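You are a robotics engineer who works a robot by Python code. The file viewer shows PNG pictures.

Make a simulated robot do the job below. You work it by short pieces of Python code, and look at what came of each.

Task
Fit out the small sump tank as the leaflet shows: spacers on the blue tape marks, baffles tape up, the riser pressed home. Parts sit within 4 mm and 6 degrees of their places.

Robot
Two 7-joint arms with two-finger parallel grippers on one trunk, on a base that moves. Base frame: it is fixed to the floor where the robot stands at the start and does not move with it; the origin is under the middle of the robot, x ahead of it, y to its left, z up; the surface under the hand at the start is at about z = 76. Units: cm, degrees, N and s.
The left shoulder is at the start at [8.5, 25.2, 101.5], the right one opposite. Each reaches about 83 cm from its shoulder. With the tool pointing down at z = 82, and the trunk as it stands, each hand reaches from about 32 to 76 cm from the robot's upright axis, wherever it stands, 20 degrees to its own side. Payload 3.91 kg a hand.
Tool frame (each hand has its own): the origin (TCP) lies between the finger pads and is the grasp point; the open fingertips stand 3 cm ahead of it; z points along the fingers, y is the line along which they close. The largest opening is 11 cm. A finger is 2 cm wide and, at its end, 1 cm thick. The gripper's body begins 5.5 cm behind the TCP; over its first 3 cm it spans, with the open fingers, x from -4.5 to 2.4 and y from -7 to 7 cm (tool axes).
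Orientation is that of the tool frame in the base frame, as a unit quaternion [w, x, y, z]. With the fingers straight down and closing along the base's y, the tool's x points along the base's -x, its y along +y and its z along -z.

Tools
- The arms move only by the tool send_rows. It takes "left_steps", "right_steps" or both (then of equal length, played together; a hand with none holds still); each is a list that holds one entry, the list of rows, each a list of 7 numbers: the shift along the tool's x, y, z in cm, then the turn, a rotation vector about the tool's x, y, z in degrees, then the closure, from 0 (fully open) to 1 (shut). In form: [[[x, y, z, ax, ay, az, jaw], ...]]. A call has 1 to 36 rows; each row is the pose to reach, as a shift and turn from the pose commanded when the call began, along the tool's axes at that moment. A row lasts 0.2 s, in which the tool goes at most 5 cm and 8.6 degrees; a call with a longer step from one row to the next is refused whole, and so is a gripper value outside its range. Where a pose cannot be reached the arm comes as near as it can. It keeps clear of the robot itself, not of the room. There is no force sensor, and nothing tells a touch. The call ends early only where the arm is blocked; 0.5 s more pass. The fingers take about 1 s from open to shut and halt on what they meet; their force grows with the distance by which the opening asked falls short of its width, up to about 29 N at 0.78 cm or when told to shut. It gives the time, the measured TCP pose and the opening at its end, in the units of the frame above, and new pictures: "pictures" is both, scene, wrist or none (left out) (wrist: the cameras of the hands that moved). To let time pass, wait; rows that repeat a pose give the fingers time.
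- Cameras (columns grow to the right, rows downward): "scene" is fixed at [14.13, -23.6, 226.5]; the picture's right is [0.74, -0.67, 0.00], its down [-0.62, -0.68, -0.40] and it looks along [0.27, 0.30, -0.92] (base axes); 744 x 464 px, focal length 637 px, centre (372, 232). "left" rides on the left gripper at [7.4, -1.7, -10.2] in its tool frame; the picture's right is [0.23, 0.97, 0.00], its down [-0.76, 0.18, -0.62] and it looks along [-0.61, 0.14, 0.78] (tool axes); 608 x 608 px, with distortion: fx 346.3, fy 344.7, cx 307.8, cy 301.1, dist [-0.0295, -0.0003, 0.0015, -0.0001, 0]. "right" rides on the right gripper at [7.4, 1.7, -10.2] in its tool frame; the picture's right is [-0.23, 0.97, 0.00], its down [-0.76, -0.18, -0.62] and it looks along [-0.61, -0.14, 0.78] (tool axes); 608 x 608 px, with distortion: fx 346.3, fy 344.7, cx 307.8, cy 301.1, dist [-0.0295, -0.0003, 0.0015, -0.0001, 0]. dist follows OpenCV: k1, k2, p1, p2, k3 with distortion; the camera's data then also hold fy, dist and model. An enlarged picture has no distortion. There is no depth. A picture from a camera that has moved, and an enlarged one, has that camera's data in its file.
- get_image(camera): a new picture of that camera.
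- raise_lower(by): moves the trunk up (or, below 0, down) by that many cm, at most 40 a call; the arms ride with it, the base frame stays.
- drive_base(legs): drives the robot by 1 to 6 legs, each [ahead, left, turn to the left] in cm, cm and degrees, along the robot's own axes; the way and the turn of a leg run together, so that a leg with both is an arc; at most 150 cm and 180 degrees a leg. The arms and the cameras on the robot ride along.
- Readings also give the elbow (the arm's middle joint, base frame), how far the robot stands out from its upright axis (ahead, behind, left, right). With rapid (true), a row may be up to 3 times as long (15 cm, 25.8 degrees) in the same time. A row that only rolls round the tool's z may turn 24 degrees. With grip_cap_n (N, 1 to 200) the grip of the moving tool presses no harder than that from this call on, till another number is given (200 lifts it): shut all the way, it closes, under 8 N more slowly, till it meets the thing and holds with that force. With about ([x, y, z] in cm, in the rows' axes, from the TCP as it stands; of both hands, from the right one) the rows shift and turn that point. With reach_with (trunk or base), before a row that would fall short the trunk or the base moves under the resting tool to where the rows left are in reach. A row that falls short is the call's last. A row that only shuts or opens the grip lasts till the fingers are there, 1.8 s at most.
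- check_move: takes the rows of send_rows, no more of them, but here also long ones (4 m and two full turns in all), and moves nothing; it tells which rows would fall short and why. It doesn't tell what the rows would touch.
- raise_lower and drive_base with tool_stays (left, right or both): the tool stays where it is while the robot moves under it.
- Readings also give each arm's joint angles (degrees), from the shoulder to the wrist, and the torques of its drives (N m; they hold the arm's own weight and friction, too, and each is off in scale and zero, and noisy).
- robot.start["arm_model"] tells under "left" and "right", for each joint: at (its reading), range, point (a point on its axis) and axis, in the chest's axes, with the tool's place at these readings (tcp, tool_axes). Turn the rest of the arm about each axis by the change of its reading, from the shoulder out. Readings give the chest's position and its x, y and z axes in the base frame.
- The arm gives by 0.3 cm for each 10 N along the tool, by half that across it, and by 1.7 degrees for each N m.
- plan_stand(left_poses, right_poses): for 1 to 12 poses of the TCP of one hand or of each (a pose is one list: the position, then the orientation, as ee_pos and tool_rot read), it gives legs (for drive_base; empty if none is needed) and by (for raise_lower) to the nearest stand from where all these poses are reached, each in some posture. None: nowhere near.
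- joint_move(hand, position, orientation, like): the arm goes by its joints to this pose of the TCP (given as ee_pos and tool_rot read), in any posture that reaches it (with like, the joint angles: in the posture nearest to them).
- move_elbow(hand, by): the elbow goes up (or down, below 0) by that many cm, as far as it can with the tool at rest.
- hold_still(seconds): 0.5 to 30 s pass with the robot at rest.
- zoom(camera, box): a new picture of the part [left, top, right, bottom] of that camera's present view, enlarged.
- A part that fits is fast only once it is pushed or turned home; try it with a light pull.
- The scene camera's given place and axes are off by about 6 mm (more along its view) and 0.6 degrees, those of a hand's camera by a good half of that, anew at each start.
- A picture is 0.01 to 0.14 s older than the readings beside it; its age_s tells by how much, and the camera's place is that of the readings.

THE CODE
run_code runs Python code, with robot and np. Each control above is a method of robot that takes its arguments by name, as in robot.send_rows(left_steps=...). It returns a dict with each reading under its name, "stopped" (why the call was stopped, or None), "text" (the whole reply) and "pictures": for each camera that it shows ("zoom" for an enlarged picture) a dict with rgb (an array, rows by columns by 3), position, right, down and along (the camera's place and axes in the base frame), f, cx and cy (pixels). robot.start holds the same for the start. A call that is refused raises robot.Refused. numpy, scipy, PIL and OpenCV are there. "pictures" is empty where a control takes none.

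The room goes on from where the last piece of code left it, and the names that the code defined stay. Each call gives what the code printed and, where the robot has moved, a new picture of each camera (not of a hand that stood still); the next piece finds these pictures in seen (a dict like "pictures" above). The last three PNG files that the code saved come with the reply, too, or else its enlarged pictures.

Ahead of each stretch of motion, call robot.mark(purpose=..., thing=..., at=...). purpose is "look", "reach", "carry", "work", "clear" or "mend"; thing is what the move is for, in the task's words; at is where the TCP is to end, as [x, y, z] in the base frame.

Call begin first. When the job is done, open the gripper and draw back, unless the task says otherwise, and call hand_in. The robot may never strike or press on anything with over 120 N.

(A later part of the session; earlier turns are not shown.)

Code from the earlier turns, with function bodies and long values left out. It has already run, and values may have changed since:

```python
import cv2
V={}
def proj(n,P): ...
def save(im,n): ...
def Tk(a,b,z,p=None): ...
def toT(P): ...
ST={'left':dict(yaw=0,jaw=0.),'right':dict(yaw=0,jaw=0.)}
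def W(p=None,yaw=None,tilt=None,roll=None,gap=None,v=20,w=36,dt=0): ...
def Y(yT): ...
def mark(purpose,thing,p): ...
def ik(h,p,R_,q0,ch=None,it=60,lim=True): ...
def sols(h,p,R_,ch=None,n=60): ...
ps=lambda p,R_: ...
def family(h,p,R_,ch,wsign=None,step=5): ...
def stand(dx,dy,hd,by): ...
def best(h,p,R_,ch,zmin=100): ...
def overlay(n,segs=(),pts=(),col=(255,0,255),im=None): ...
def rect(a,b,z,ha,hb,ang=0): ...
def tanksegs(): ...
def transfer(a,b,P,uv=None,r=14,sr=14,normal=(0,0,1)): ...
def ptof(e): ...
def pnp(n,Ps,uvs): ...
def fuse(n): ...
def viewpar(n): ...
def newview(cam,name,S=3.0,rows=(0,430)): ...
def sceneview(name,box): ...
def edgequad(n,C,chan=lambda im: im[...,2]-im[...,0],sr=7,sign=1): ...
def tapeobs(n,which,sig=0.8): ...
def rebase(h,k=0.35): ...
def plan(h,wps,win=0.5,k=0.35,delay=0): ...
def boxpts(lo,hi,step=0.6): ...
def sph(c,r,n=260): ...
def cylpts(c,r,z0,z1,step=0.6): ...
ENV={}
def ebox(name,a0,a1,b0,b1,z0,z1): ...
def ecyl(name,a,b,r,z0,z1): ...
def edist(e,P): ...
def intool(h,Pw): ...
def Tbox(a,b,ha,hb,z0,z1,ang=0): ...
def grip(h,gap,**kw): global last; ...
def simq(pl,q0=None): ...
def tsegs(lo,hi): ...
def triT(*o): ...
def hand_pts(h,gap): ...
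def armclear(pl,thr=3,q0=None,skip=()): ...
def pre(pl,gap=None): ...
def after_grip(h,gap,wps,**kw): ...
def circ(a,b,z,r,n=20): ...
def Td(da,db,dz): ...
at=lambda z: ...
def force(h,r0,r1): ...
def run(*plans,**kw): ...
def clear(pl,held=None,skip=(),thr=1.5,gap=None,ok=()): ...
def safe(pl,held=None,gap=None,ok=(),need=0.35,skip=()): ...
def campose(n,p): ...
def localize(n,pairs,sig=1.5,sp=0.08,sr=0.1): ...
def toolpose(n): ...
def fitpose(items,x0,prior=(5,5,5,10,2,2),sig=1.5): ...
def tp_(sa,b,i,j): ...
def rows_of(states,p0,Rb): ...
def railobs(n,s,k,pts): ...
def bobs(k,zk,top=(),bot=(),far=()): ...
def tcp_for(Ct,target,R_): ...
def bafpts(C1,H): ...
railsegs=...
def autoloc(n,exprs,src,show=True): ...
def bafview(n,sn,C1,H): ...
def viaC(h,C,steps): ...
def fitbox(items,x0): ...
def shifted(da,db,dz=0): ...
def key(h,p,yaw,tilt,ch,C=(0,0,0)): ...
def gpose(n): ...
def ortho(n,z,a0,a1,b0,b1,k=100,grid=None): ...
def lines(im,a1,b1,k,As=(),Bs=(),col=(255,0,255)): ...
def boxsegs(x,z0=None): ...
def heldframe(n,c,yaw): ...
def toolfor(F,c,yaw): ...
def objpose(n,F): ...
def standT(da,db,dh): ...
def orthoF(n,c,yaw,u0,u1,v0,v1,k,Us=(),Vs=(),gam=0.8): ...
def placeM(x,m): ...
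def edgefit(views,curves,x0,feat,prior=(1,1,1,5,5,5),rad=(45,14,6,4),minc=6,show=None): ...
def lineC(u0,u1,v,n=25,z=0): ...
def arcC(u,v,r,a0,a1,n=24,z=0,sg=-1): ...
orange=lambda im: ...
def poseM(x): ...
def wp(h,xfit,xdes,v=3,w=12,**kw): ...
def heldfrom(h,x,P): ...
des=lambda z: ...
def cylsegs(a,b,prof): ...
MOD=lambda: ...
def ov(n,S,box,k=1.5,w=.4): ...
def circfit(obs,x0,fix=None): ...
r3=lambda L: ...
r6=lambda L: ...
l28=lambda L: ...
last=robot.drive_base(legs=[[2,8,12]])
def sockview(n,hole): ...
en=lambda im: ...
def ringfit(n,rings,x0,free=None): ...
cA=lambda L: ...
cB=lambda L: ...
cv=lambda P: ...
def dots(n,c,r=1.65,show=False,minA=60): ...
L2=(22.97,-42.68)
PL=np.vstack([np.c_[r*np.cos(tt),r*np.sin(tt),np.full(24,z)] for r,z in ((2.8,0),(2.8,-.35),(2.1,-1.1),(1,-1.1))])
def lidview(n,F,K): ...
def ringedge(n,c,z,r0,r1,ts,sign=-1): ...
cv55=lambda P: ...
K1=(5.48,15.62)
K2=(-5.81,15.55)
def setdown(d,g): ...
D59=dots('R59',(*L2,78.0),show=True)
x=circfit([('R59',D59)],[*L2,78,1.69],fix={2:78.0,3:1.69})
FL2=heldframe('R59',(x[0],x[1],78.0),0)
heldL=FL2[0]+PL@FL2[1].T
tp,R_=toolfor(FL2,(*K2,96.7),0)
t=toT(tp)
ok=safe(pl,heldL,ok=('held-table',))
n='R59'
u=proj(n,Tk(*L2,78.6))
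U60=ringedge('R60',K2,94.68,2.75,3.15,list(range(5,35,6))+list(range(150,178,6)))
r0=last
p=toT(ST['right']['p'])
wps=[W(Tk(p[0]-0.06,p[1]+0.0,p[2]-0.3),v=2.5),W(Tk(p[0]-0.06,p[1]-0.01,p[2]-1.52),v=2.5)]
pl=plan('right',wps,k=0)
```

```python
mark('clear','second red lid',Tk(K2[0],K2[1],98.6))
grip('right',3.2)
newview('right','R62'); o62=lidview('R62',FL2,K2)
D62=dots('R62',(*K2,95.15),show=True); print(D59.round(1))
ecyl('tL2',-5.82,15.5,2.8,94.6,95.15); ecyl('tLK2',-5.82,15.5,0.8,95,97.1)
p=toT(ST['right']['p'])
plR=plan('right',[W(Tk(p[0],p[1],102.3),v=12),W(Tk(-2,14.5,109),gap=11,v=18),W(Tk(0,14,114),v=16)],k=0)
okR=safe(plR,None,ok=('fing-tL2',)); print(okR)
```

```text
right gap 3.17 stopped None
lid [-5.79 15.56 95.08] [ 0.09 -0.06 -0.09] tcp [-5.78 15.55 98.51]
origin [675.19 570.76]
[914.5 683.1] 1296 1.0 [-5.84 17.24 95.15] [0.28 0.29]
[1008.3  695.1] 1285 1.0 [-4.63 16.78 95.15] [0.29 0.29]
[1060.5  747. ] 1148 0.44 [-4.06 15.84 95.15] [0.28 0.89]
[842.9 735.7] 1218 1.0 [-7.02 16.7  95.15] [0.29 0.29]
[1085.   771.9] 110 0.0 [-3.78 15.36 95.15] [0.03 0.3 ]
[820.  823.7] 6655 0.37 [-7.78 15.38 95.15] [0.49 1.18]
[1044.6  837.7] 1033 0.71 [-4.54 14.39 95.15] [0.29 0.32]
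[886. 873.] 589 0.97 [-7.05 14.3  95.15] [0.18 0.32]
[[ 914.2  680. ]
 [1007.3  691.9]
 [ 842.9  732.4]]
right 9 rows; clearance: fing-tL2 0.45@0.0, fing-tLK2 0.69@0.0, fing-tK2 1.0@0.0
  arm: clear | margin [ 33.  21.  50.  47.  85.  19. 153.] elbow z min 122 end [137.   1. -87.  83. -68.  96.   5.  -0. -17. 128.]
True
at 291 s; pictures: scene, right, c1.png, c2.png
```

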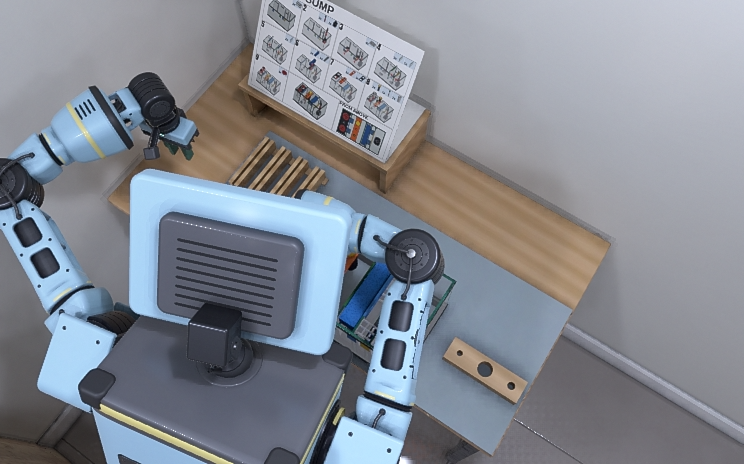

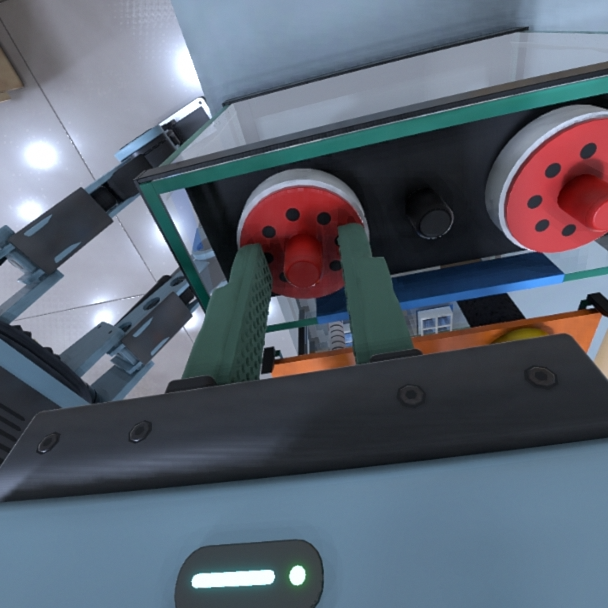

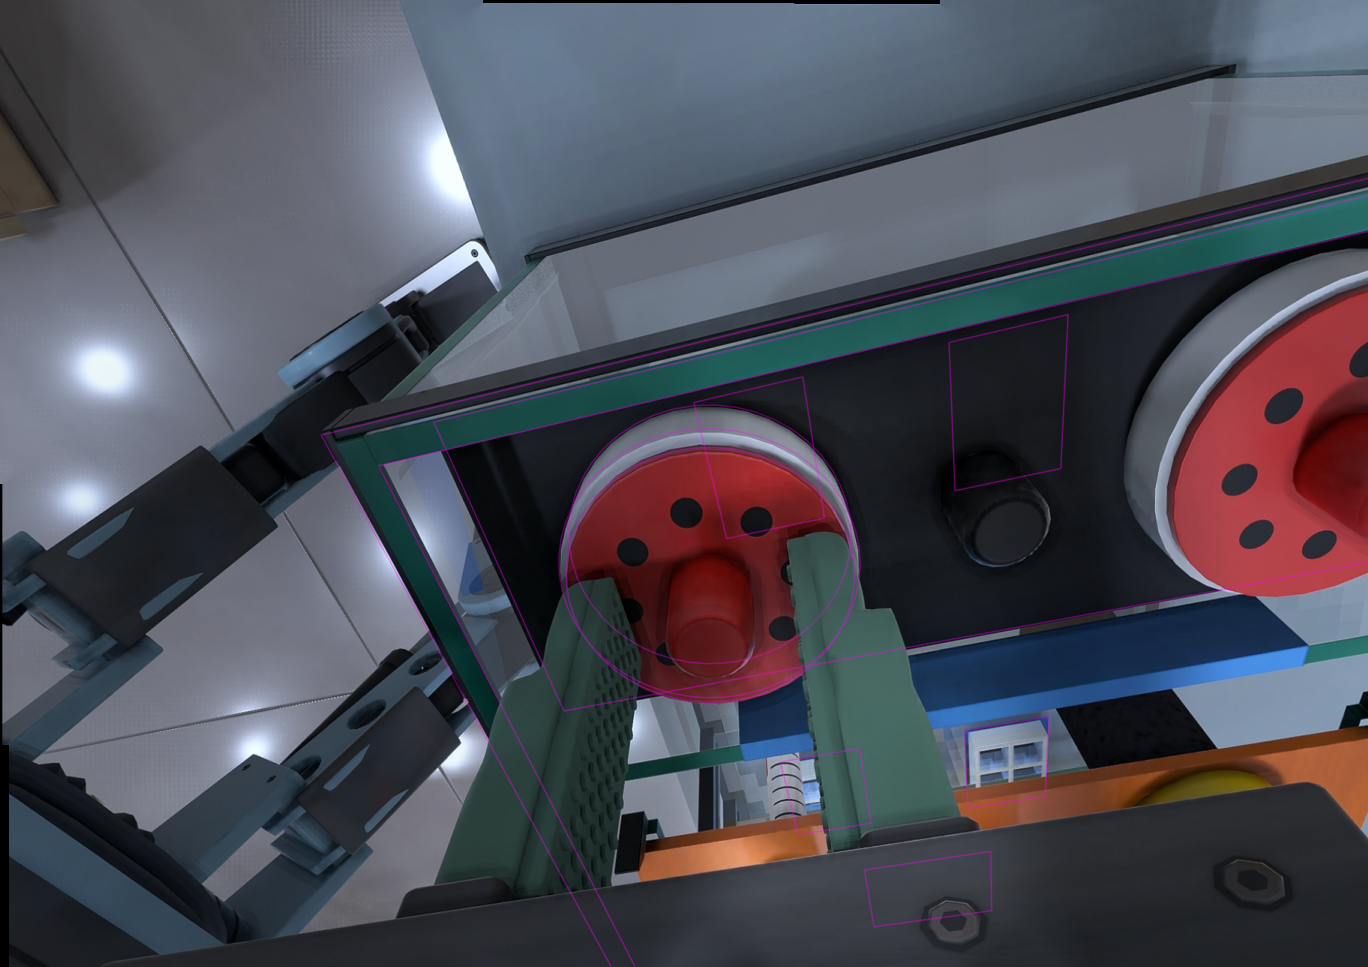

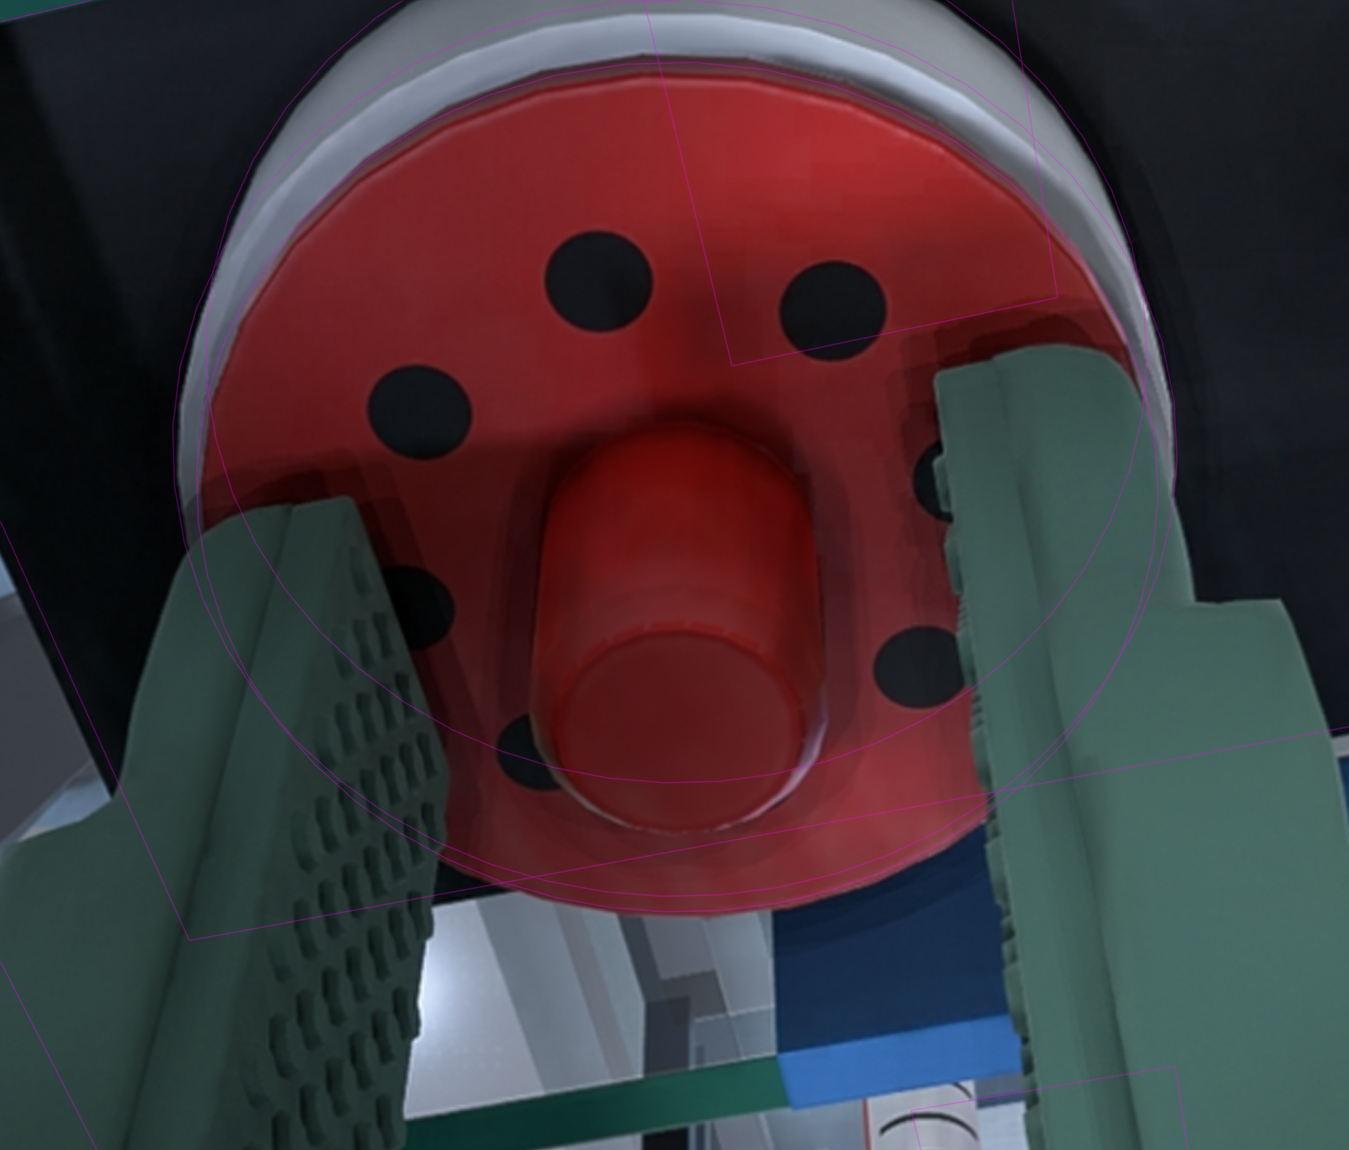

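```python
plL=plan('left',[W(gap=11,dt=1.2)],k=0)
print(np.round(rows_of(plL['states'],plL['p0'],plL['Rb']),2)); print(clear(plL))
assert np.abs(np.array(rows_of(plL['states'],plL['p0'],plL['Rb']))[:,:6]).max()<0.01
mark('clear','second red lid',Tk(0,14,114))
run(plR,plL)
newview('right','R63')
n='R63'
save(cv2.resize(V[n]['rgb'],None,fx=.9,fy=.9,interpolation=cv2.INTER_AREA),'c1.png')
```

```text
[[-0.    0.   -0.   -0.    0.    0.    0.72]
 [-0.    0.   -0.   -0.    0.    0.    0.66]
 [-0.    0.   -0.   -0.    0.    0.    0.55]
 [-0.    0.   -0.   -0.    0.    0.    0.43]
 [-0.    0.   -0.   -0.    0.    0.    0.31]
 [-0.    0.   -0.   -0.    0.    0.    0.2 ]
 [-0.    0.   -0.   -0.    0.    0.    0.09]
 [-0.    0.   -0.   -0.    0.    0.    0.02]
 [ 0.    0.    0.   -0.    0.    0.    0.  ]]
left 9 rows; clearance: all > 1.5
9
9 rows
left base [ 30.11  58.86 103.82] T [  1.31  46.46 103.82] yawT/tilt/roll [11.61  0.25  0.06] err [ 0.17  0.03 -0.13] gap 10.78 
    q [139.7, 60.9, -111.2, 96.1, 101.9, -89.7, 33.0] elbow [-0.72, 59.8, 122.6] tq [13.48, -5.22, 9.1, -1.54, -0.01, -0.01, -0.03]
right base [ 37.02  27.24 113.95] T [  0.07  14.12 113.95] yawT/tilt/roll [-89.73  -0.02  -0.16] err [ 0.04  0.13 -0.05] gap 10.92 
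    q [137.2, 0.8, -86.5, 82.7, -68.4, 96.3, 5.0] elbow [44.67, -2.37, 128.7] tq [15.63, 3.37, 6.14, -2.12, -0.04, -0.02, 0.07]
t 293.4 stopped None chest [5.3, 3.69, 116.48] base [1.81, 1.76, 26.1]
at 293 s; pictures: scene, right, left, c1.png
```

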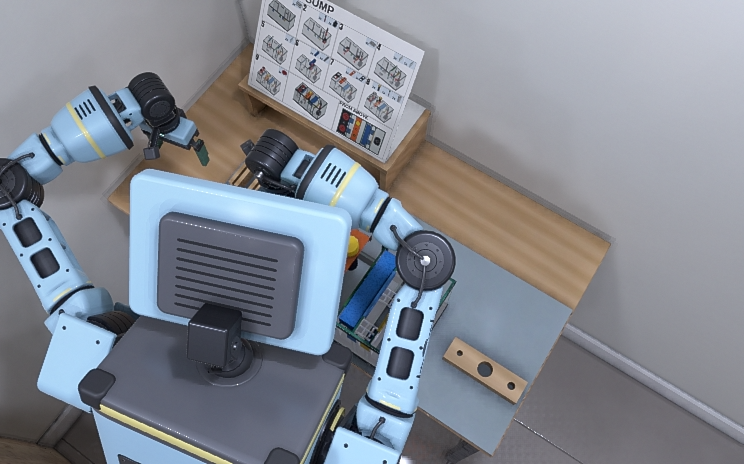

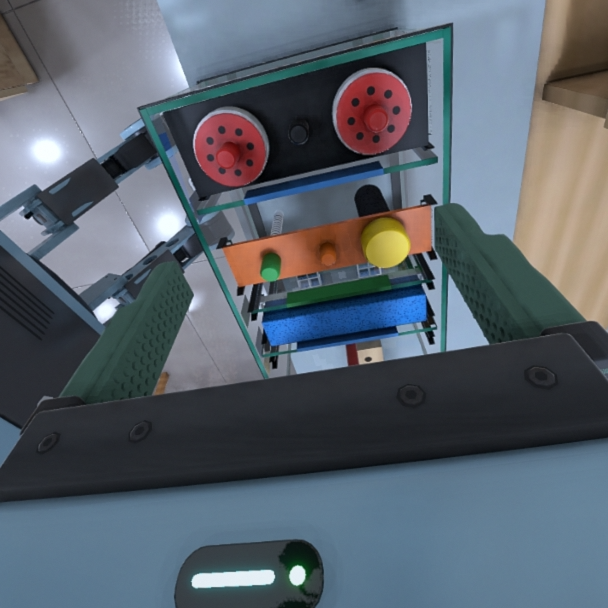

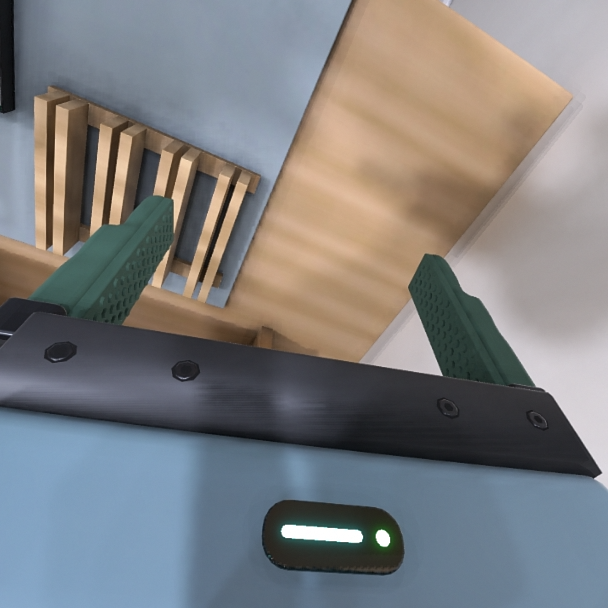

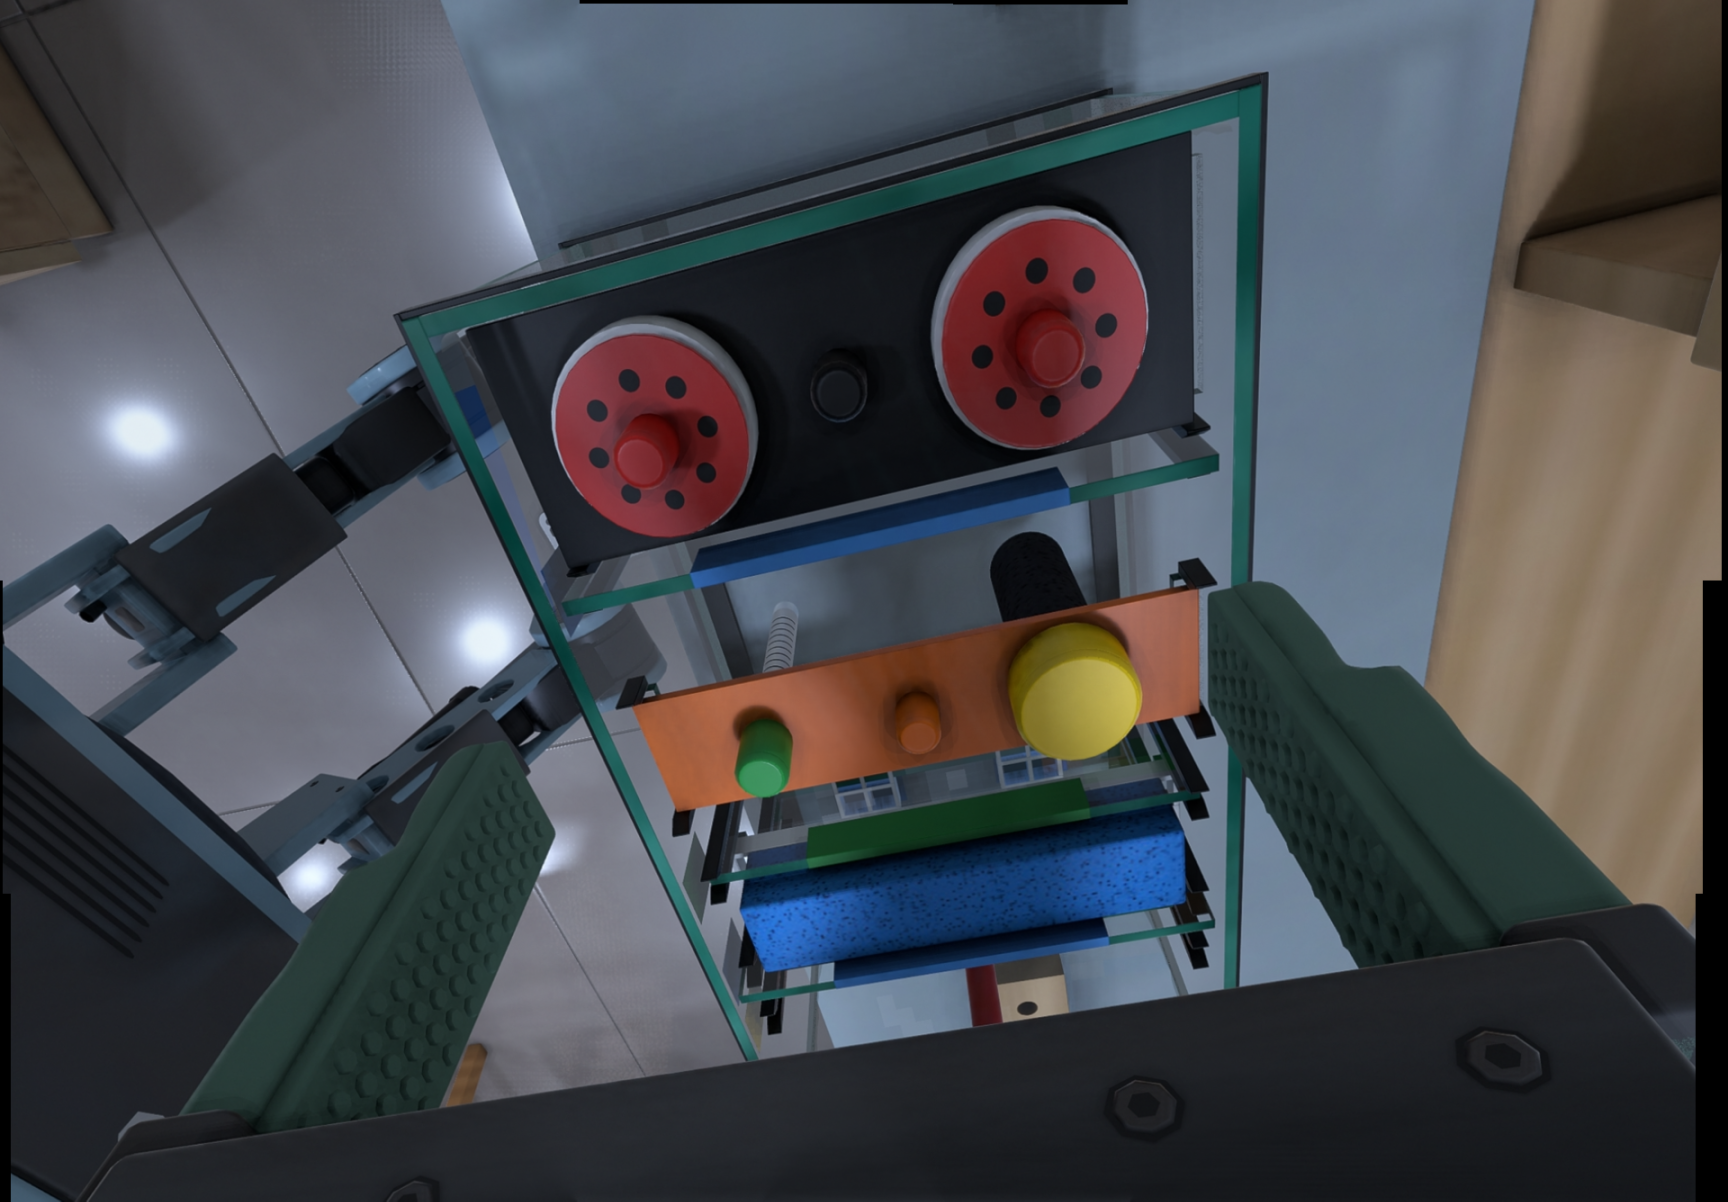

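```python
for K in (K1,K2):
    D=dots('R63',(*K,95.12),minA=30); circfit([('R63',D)],[*K,95.12,1.69],fix={3:1.69}); circfit([('R63',D)],[*K,95.12,1.69],fix={2:95.12})
S=tanksegs()+railsegs()+circ(5.58,4.18,95.9,1.9,36)+circ(-5.85,4.1,95.9,0.8,24)+circ(*K1,95.12,2.8,36)+circ(*K2,95.12,2.8,36)+rect(-0.06,15.69,93.33,10.3,3.635)
save(ov('R63',S,(400,50,1480,1200),1.2,w=.45),'e1.png')
z=robot.zoom(camera='scene',box=[245,0,430,170])['pictures']['zoom']['rgb']; print(z.shape)
z2=robot.zoom(camera='scene',box=[285,75,405,170])['pictures']['zoom']['rgb']
save(cv2.resize(z,None,fx=1.6,fy=1.6,interpolation=cv2.INTER_CUBIC),'e2.png'); save(cv2.resize(z2,None,fx=1.6,fy=1.6,interpolation=cv2.INTER_CUBIC),'e3.png')
```

```text
[ 5.59 15.66 95.21  1.69] rms 0.002
[ 5.6  15.64 95.12  1.7 ] rms 0.002
[-5.77 15.56 95.26  1.69] rms 0.006
[-5.81 15.53 95.12  1.7 ] rms 0.006
(464, 744, 3)
at 293 s; pictures: e1.png, e2.png, e3.png
```

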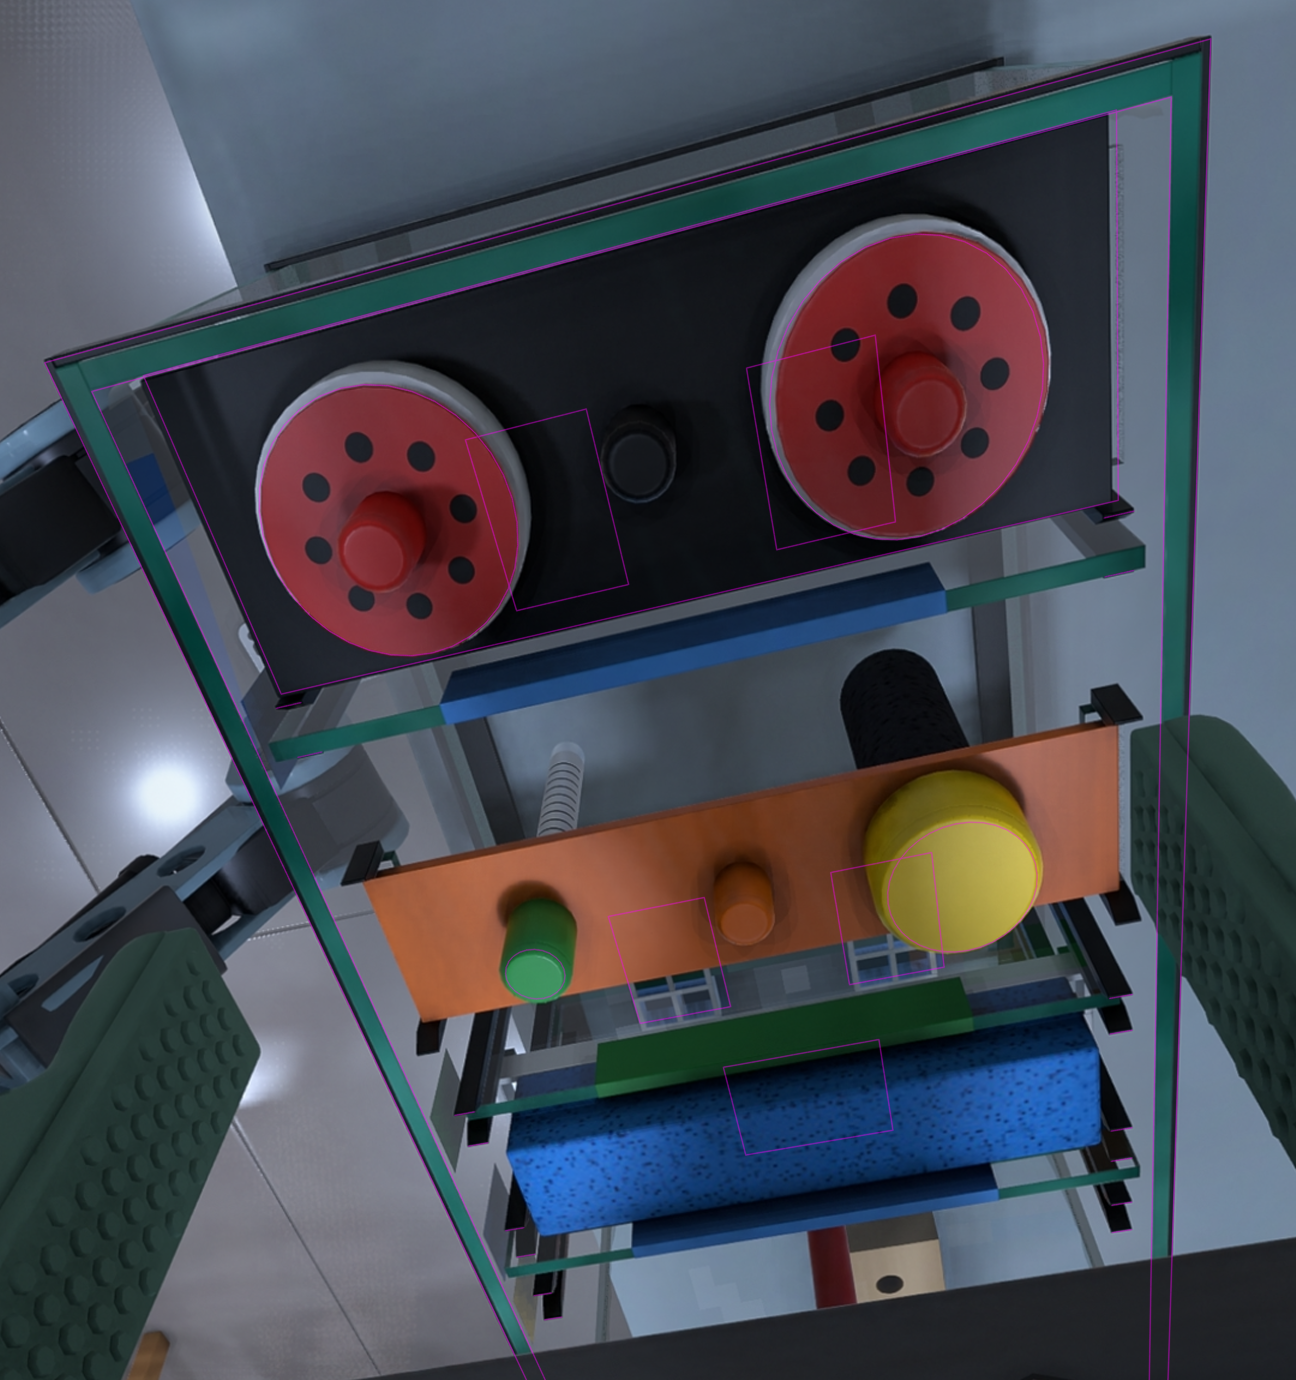

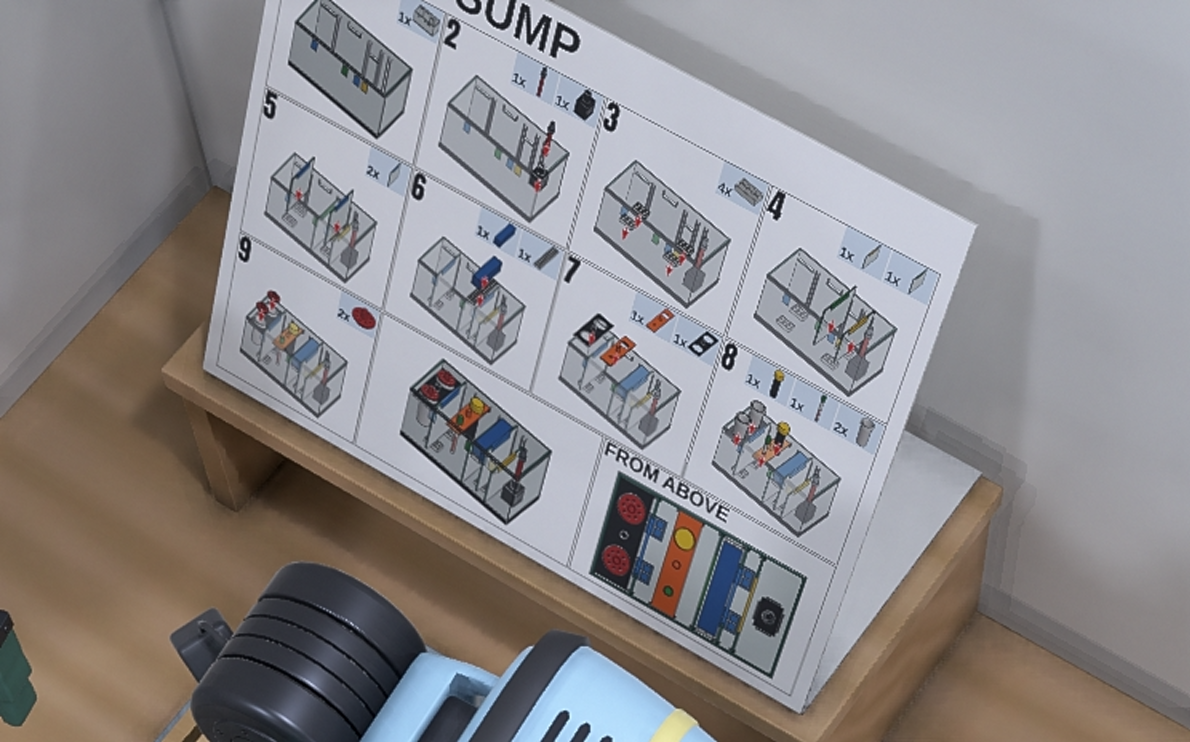

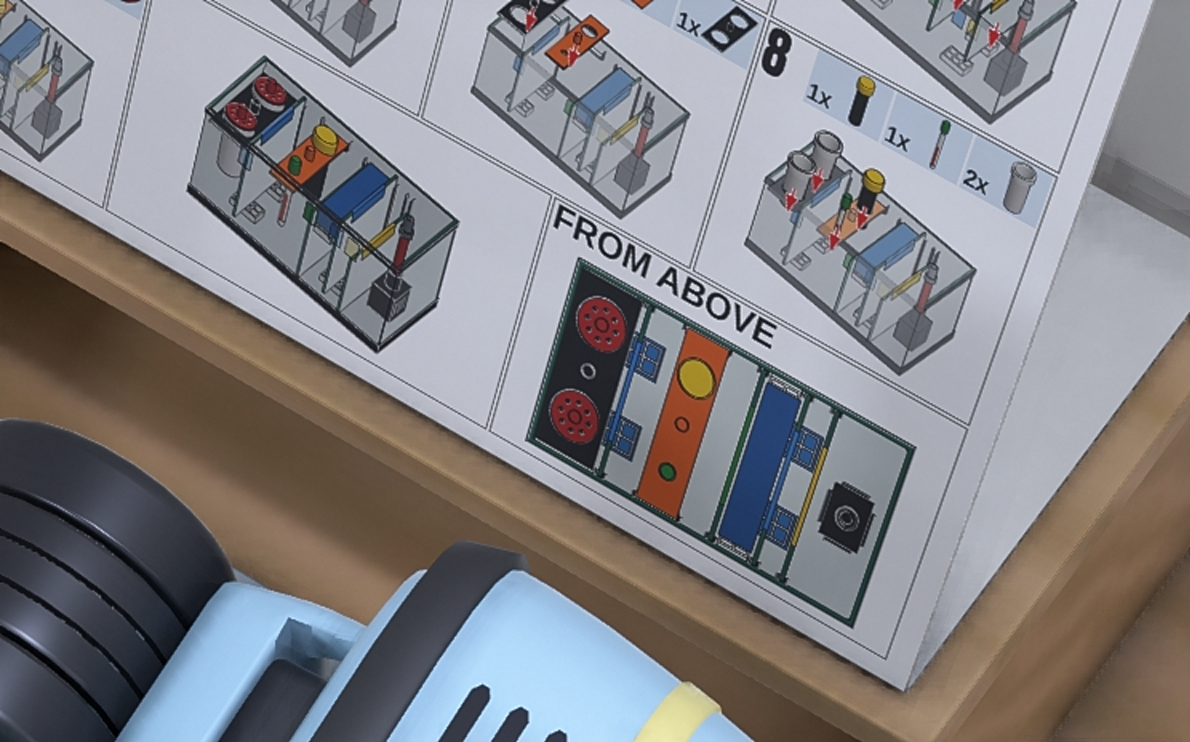

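Request:
hand_in()

```text
Handed in.
```

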